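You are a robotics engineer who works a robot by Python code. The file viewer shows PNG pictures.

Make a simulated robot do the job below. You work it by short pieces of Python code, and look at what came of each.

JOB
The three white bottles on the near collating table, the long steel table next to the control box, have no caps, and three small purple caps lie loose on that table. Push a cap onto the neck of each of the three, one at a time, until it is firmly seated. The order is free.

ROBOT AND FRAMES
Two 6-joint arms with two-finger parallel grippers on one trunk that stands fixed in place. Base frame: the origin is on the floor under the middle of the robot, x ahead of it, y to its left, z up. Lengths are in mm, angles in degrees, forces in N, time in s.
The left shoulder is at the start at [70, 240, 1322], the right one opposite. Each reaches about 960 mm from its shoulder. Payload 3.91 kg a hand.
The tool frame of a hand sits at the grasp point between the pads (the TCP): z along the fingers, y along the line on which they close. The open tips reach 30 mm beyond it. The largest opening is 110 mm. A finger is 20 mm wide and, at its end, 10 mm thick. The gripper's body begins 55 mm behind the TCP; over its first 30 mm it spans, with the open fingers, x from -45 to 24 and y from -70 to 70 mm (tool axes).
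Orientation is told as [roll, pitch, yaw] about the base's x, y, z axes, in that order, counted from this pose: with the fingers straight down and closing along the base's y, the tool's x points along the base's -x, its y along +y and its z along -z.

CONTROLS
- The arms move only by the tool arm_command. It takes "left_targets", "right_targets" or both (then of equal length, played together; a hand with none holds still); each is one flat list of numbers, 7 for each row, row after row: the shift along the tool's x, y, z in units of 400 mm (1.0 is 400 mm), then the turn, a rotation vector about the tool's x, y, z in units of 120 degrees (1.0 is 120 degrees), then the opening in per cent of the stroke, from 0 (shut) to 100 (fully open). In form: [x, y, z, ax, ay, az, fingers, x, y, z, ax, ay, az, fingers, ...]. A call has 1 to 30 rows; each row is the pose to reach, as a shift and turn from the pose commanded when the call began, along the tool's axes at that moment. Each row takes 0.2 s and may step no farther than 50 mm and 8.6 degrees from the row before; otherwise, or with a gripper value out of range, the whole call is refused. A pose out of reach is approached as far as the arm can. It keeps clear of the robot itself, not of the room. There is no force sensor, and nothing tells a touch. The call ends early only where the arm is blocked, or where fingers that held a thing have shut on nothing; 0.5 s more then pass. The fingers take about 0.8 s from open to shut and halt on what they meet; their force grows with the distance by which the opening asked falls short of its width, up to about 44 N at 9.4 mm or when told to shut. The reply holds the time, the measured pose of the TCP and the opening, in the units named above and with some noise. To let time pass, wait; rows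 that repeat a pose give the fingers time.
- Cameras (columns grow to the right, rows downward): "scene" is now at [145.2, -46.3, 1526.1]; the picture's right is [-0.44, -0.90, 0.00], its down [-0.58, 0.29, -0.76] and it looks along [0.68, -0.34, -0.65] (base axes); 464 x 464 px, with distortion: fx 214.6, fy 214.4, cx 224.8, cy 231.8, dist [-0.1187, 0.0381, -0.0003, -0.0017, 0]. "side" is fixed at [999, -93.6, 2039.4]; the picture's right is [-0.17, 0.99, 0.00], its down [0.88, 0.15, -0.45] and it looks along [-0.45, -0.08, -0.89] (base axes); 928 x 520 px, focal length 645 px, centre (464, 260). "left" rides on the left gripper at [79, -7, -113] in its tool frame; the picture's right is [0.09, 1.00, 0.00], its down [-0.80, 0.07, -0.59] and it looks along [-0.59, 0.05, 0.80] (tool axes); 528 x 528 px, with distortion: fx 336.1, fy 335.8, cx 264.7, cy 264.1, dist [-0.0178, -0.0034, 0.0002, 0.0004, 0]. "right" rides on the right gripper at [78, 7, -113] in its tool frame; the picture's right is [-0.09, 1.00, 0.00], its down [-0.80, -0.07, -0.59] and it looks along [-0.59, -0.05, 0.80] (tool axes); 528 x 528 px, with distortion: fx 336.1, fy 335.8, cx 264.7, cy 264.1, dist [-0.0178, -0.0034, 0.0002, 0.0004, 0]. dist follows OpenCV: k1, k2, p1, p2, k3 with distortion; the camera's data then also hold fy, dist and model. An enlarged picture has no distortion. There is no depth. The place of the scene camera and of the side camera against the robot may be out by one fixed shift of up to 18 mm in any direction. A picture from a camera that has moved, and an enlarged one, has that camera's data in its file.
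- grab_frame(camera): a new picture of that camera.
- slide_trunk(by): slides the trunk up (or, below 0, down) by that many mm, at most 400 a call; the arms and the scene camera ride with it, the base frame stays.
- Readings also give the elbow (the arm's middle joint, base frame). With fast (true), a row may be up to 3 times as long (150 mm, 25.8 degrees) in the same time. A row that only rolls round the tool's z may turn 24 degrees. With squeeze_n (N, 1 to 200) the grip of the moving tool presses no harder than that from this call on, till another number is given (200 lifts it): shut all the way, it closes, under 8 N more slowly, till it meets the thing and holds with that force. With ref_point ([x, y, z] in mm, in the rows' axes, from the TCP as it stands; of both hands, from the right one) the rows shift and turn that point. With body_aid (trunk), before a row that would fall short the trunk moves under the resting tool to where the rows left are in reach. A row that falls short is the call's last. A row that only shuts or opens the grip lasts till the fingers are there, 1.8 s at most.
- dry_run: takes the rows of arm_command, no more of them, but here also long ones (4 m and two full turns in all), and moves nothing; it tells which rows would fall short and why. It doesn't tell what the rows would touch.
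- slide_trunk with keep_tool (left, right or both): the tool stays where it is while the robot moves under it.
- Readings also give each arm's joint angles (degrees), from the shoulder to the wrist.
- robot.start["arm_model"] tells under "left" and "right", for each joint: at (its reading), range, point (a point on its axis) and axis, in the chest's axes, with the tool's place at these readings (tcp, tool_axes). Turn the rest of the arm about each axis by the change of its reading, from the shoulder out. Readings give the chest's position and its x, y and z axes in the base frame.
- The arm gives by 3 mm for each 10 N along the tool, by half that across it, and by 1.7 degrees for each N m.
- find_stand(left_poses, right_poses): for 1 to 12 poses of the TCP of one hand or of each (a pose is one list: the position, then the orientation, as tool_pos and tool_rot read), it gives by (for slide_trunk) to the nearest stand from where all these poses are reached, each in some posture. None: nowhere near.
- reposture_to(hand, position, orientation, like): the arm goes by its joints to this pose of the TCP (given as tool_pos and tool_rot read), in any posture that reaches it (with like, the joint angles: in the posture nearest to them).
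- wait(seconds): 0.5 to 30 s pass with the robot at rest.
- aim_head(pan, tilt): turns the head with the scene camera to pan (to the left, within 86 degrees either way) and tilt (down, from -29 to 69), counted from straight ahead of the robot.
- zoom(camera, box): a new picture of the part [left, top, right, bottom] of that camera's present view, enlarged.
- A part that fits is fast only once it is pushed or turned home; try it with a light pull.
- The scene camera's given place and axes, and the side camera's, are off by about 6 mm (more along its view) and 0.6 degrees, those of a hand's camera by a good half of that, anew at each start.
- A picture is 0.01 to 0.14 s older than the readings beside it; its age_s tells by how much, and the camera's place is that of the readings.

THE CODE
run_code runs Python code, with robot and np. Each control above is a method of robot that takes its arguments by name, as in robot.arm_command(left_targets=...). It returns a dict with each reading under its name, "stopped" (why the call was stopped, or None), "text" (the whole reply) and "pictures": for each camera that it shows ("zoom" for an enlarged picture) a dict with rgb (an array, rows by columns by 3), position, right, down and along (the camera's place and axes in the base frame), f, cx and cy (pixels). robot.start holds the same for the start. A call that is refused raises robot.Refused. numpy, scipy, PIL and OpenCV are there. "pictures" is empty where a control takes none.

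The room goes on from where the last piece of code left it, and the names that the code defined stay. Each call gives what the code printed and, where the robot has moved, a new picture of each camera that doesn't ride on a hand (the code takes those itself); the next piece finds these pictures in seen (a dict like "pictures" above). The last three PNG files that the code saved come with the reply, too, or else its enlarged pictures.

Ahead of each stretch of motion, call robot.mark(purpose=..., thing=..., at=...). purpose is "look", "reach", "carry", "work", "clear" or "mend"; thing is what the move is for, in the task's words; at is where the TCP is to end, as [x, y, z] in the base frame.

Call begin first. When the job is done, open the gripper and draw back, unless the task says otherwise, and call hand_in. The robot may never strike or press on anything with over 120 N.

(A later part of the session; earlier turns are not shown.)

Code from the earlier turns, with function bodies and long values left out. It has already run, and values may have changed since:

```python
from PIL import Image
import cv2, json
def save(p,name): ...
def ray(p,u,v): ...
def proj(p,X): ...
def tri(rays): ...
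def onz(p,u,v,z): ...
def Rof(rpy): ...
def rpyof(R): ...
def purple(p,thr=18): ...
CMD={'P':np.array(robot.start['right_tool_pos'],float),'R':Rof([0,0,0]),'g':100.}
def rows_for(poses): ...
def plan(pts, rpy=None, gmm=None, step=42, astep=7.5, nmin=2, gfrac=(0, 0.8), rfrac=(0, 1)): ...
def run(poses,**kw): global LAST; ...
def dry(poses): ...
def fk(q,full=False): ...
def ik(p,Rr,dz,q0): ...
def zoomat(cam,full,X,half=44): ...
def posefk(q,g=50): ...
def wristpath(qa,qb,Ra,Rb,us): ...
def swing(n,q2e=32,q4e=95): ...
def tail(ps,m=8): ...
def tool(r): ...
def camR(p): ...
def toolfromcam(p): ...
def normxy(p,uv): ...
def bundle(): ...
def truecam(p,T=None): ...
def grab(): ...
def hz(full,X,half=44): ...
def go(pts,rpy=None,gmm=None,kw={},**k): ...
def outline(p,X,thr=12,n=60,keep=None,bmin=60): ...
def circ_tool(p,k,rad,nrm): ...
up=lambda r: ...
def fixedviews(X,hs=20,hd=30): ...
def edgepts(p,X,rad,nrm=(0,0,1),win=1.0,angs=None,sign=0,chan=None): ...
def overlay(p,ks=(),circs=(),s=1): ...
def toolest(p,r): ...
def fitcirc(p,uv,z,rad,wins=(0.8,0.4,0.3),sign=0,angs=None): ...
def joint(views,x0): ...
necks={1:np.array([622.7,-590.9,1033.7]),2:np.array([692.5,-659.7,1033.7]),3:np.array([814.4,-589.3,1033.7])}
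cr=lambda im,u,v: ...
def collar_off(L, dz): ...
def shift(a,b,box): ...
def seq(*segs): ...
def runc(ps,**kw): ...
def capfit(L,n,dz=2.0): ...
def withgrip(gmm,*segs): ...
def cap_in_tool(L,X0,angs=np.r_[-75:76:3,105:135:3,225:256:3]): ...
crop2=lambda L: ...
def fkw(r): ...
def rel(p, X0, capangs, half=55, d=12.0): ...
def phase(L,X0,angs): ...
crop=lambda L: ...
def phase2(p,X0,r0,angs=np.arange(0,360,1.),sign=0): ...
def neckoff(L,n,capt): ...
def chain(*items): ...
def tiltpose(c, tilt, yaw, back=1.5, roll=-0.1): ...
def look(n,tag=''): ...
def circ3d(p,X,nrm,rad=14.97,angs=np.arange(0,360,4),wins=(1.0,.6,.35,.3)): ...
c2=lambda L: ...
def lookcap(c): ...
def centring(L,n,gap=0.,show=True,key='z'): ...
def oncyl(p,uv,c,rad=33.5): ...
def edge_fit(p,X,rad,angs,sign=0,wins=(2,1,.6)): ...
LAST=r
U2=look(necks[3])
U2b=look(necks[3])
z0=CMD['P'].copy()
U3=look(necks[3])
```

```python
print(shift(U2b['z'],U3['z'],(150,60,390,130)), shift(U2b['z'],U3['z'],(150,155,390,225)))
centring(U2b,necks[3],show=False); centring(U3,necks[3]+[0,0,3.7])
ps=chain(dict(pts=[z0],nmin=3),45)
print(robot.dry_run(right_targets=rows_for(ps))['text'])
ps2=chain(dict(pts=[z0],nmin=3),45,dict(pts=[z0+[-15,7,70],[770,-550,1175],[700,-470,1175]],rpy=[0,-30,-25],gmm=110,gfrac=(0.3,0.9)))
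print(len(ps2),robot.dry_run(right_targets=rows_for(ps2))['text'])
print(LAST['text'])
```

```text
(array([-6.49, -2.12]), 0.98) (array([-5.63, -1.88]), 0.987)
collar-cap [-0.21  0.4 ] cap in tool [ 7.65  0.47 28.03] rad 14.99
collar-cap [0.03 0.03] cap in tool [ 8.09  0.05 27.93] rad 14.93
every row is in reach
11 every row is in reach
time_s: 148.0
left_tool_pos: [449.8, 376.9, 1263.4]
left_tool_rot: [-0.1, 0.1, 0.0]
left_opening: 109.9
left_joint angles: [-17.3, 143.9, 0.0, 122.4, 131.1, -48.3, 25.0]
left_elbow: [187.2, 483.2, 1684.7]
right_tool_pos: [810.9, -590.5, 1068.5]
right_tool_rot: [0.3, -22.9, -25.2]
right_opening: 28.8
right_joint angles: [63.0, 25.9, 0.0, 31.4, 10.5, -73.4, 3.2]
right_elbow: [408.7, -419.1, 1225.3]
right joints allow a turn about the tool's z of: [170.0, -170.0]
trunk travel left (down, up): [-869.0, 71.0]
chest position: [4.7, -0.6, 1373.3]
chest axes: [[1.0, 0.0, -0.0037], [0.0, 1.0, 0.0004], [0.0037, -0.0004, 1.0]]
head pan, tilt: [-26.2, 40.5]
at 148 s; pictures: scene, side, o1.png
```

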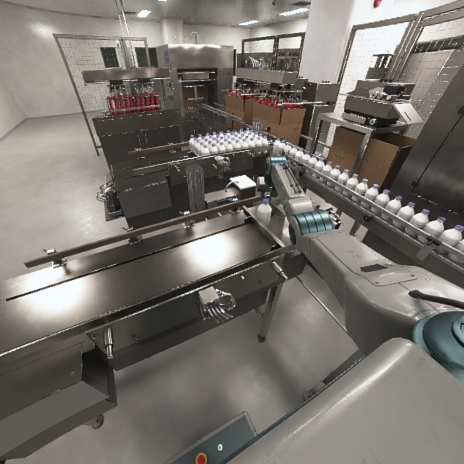

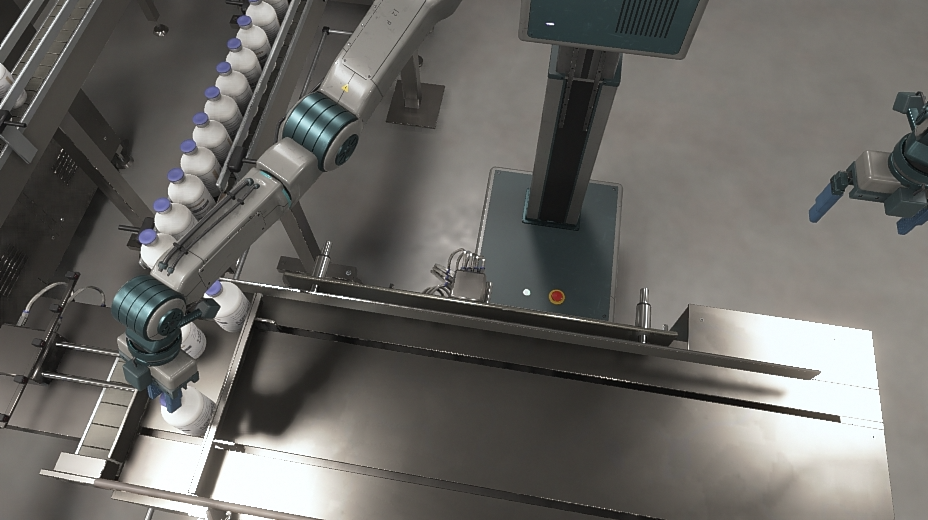

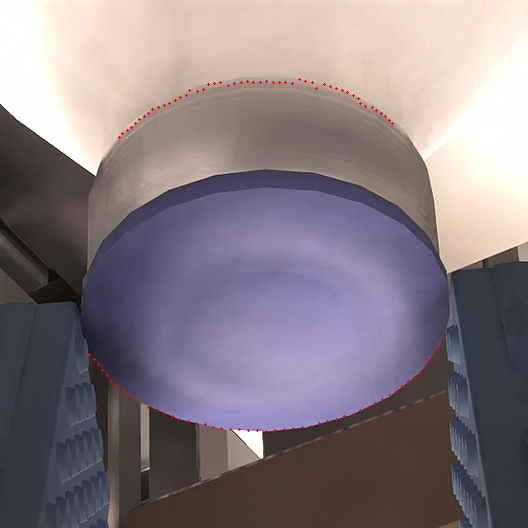

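```python
robot.mark(purpose='work',thing='far white bottle with its purple cap (ease the pull)',at=[float(x) for x in z0])
r=runc(chain(dict(pts=[z0],nmin=3)))
robot.mark(purpose='clear',thing='purple cap on the far white bottle',at=[700,-470,1175])
r=runc(chain(48,dict(pts=[z0+[-15,7,75],[775,-555,1175],[700,-470,1175]],rpy=[0,-30,-25],gmm=110,gfrac=(0.2,0.9),nmin=8)),squeeze_n=200)
a=robot.zoom(camera='side',box=[110,260,290,450])['pictures']['zoom']; save(a,'o1.png')
b=robot.zoom(camera='scene',box=[240,170,330,260])['pictures']['zoom']; save(b,'o2.png')
```

```text
t 149.7 stop None cmd [ 809.98 -589.18 1064.2 ] [ -0.1 -23.1 -25. ] meas [809.9, -590.5, 1065.4] [0.2, -23.1, -25.2] open 28.8 J [62.6, 26.0, 0.0, 31.4, 10.7, -73.0, 3.2] chest [4.5, 1.5, 1373.9]
t 153.2 stop None cmd [ 700. -470. 1175.] [ -0. -30. -25.] meas [698.0, -471.2, 1174.9] [-0.2, -29.9, -24.9] open 110.2 J [41.9, 26.4, 0.0, 90.0, 13.7, -103.9, 18.8] chest [3.9, -0.7, 1373.1]
at 153 s; pictures: scene, side, o1.png, o2.png
```

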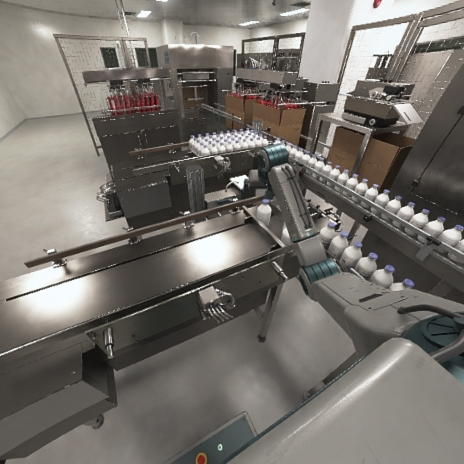

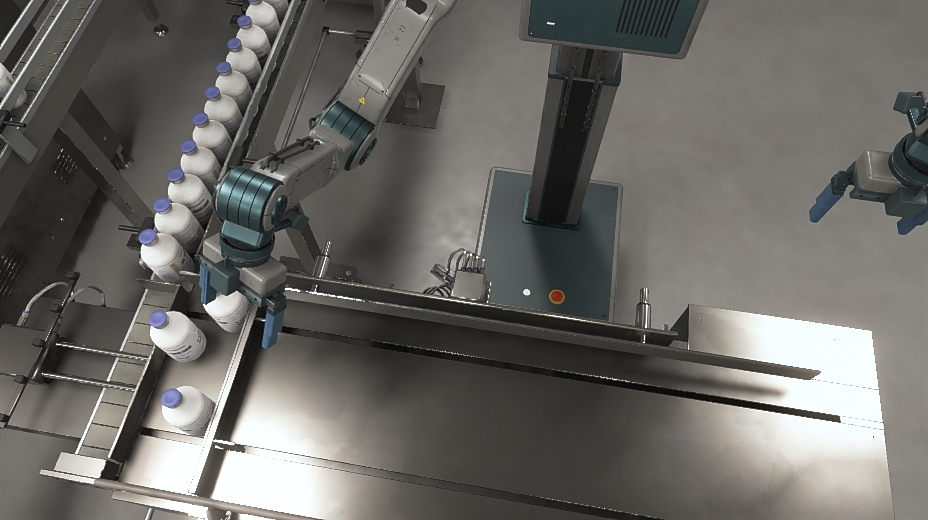

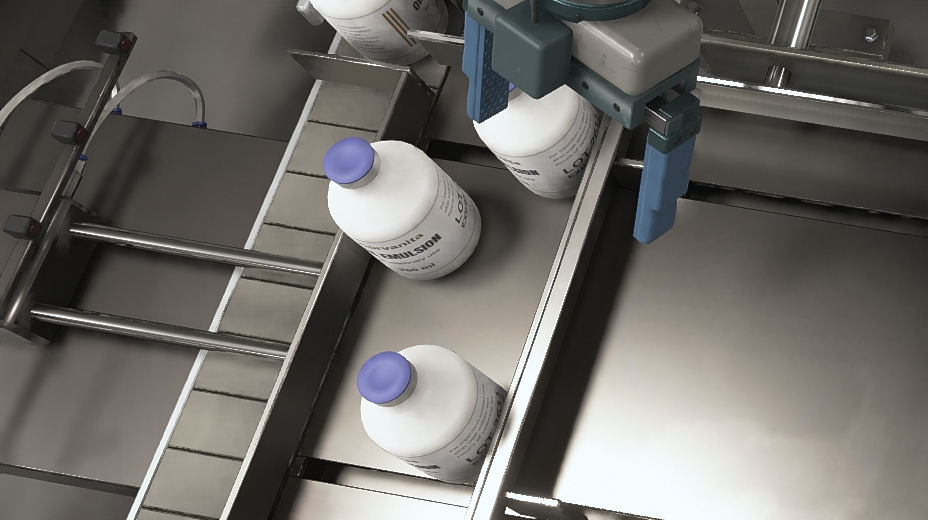

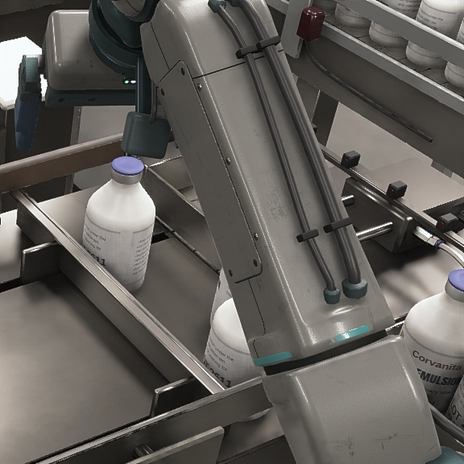

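```python
g=robot.grab_frame(camera='right')['pictures']['right']; l=robot.grab_frame(camera='left')['pictures']['left']
Image.fromarray(np.hstack([g['rgb'],l['rgb']])).save('o1.png')
s0=robot.start['pictures']['side']['rgb']; s1=robot.grab_frame(camera='side')['pictures']['side']['rgb']
Image.fromarray(np.hstack([cv2.resize(s[0:480,60:340],None,fx=2,fy=2,interpolation=cv2.INTER_CUBIC) for s in (s0,s1)])).save('o2.png')
save(robot.zoom(camera='side',box=[185,265,265,345])['pictures']['zoom'],'o3.png')
print([proj(g,necks[k]) for k in (1,2,3)], LAST['right_elbow'])
```

```text
[array([[ 2.98, 32.49]]), array([[ 51.6 , 151.73]]), array([[212.41, 196.8 ]])] [330.0, -424.4, 1116.0]
at 153 s; pictures: o1.png, o2.png, o3.png
```

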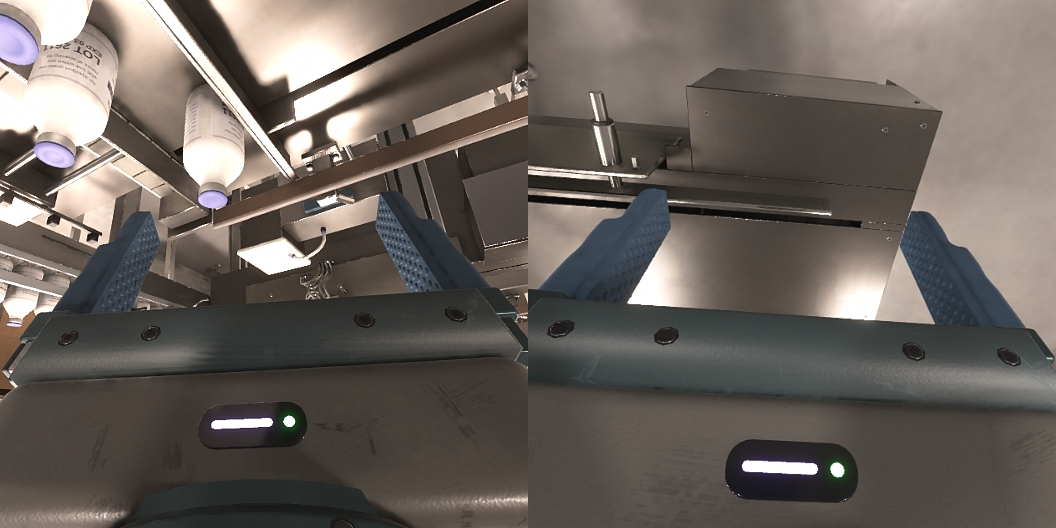

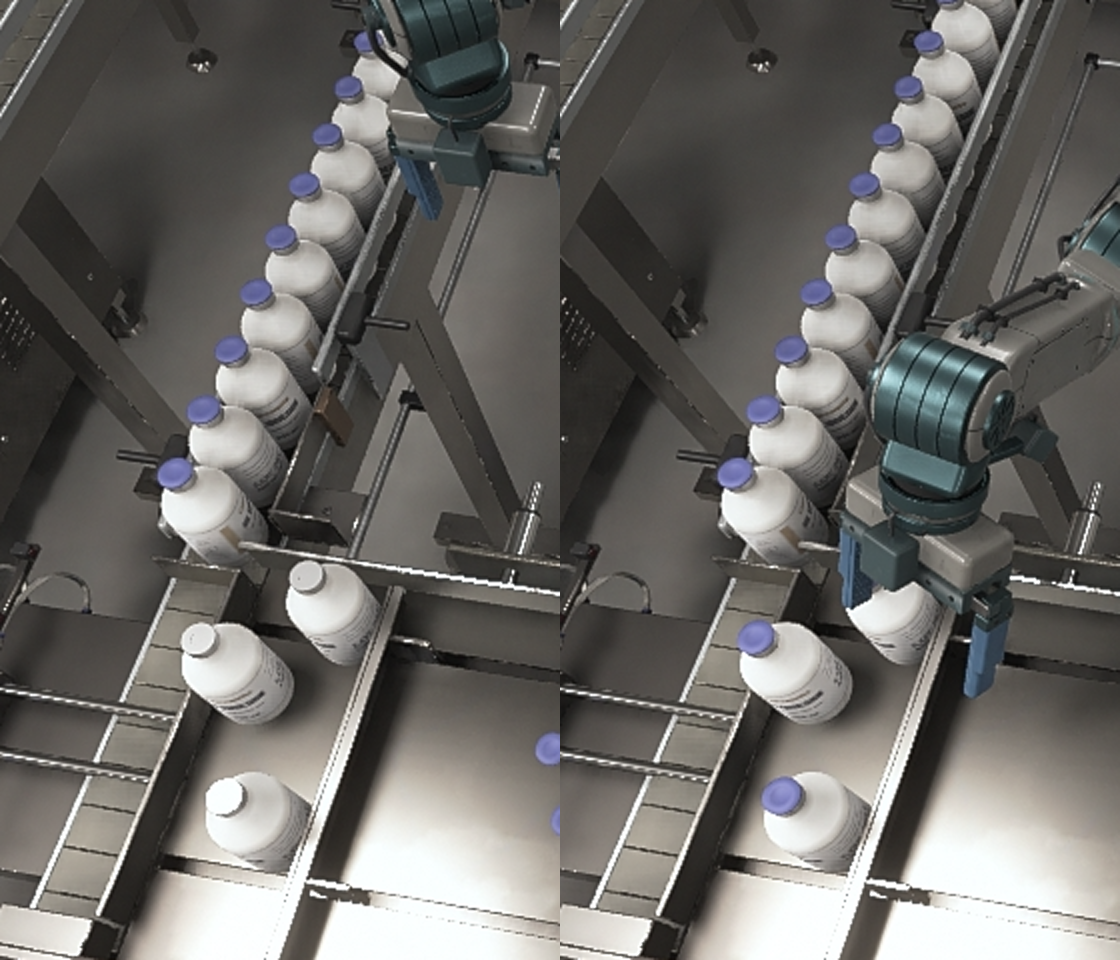

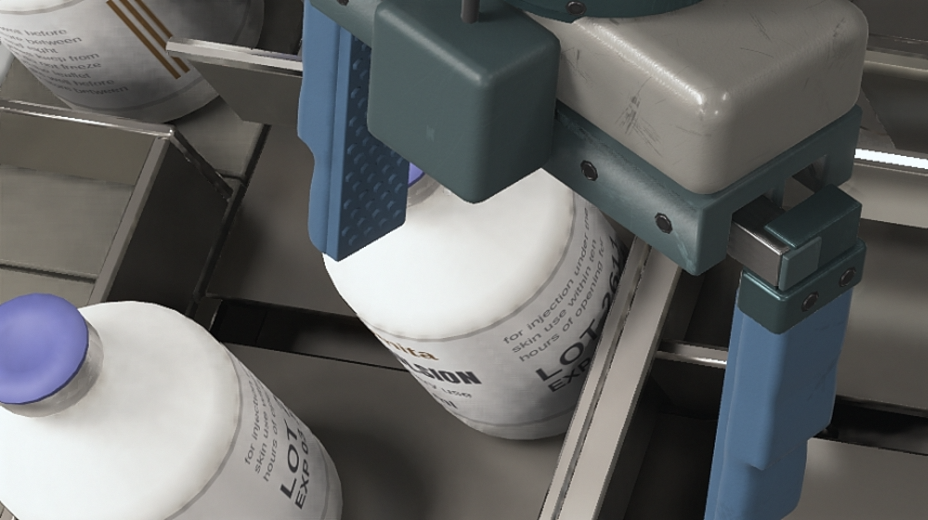

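Request:
hand_in()

```text
Handed in.
```

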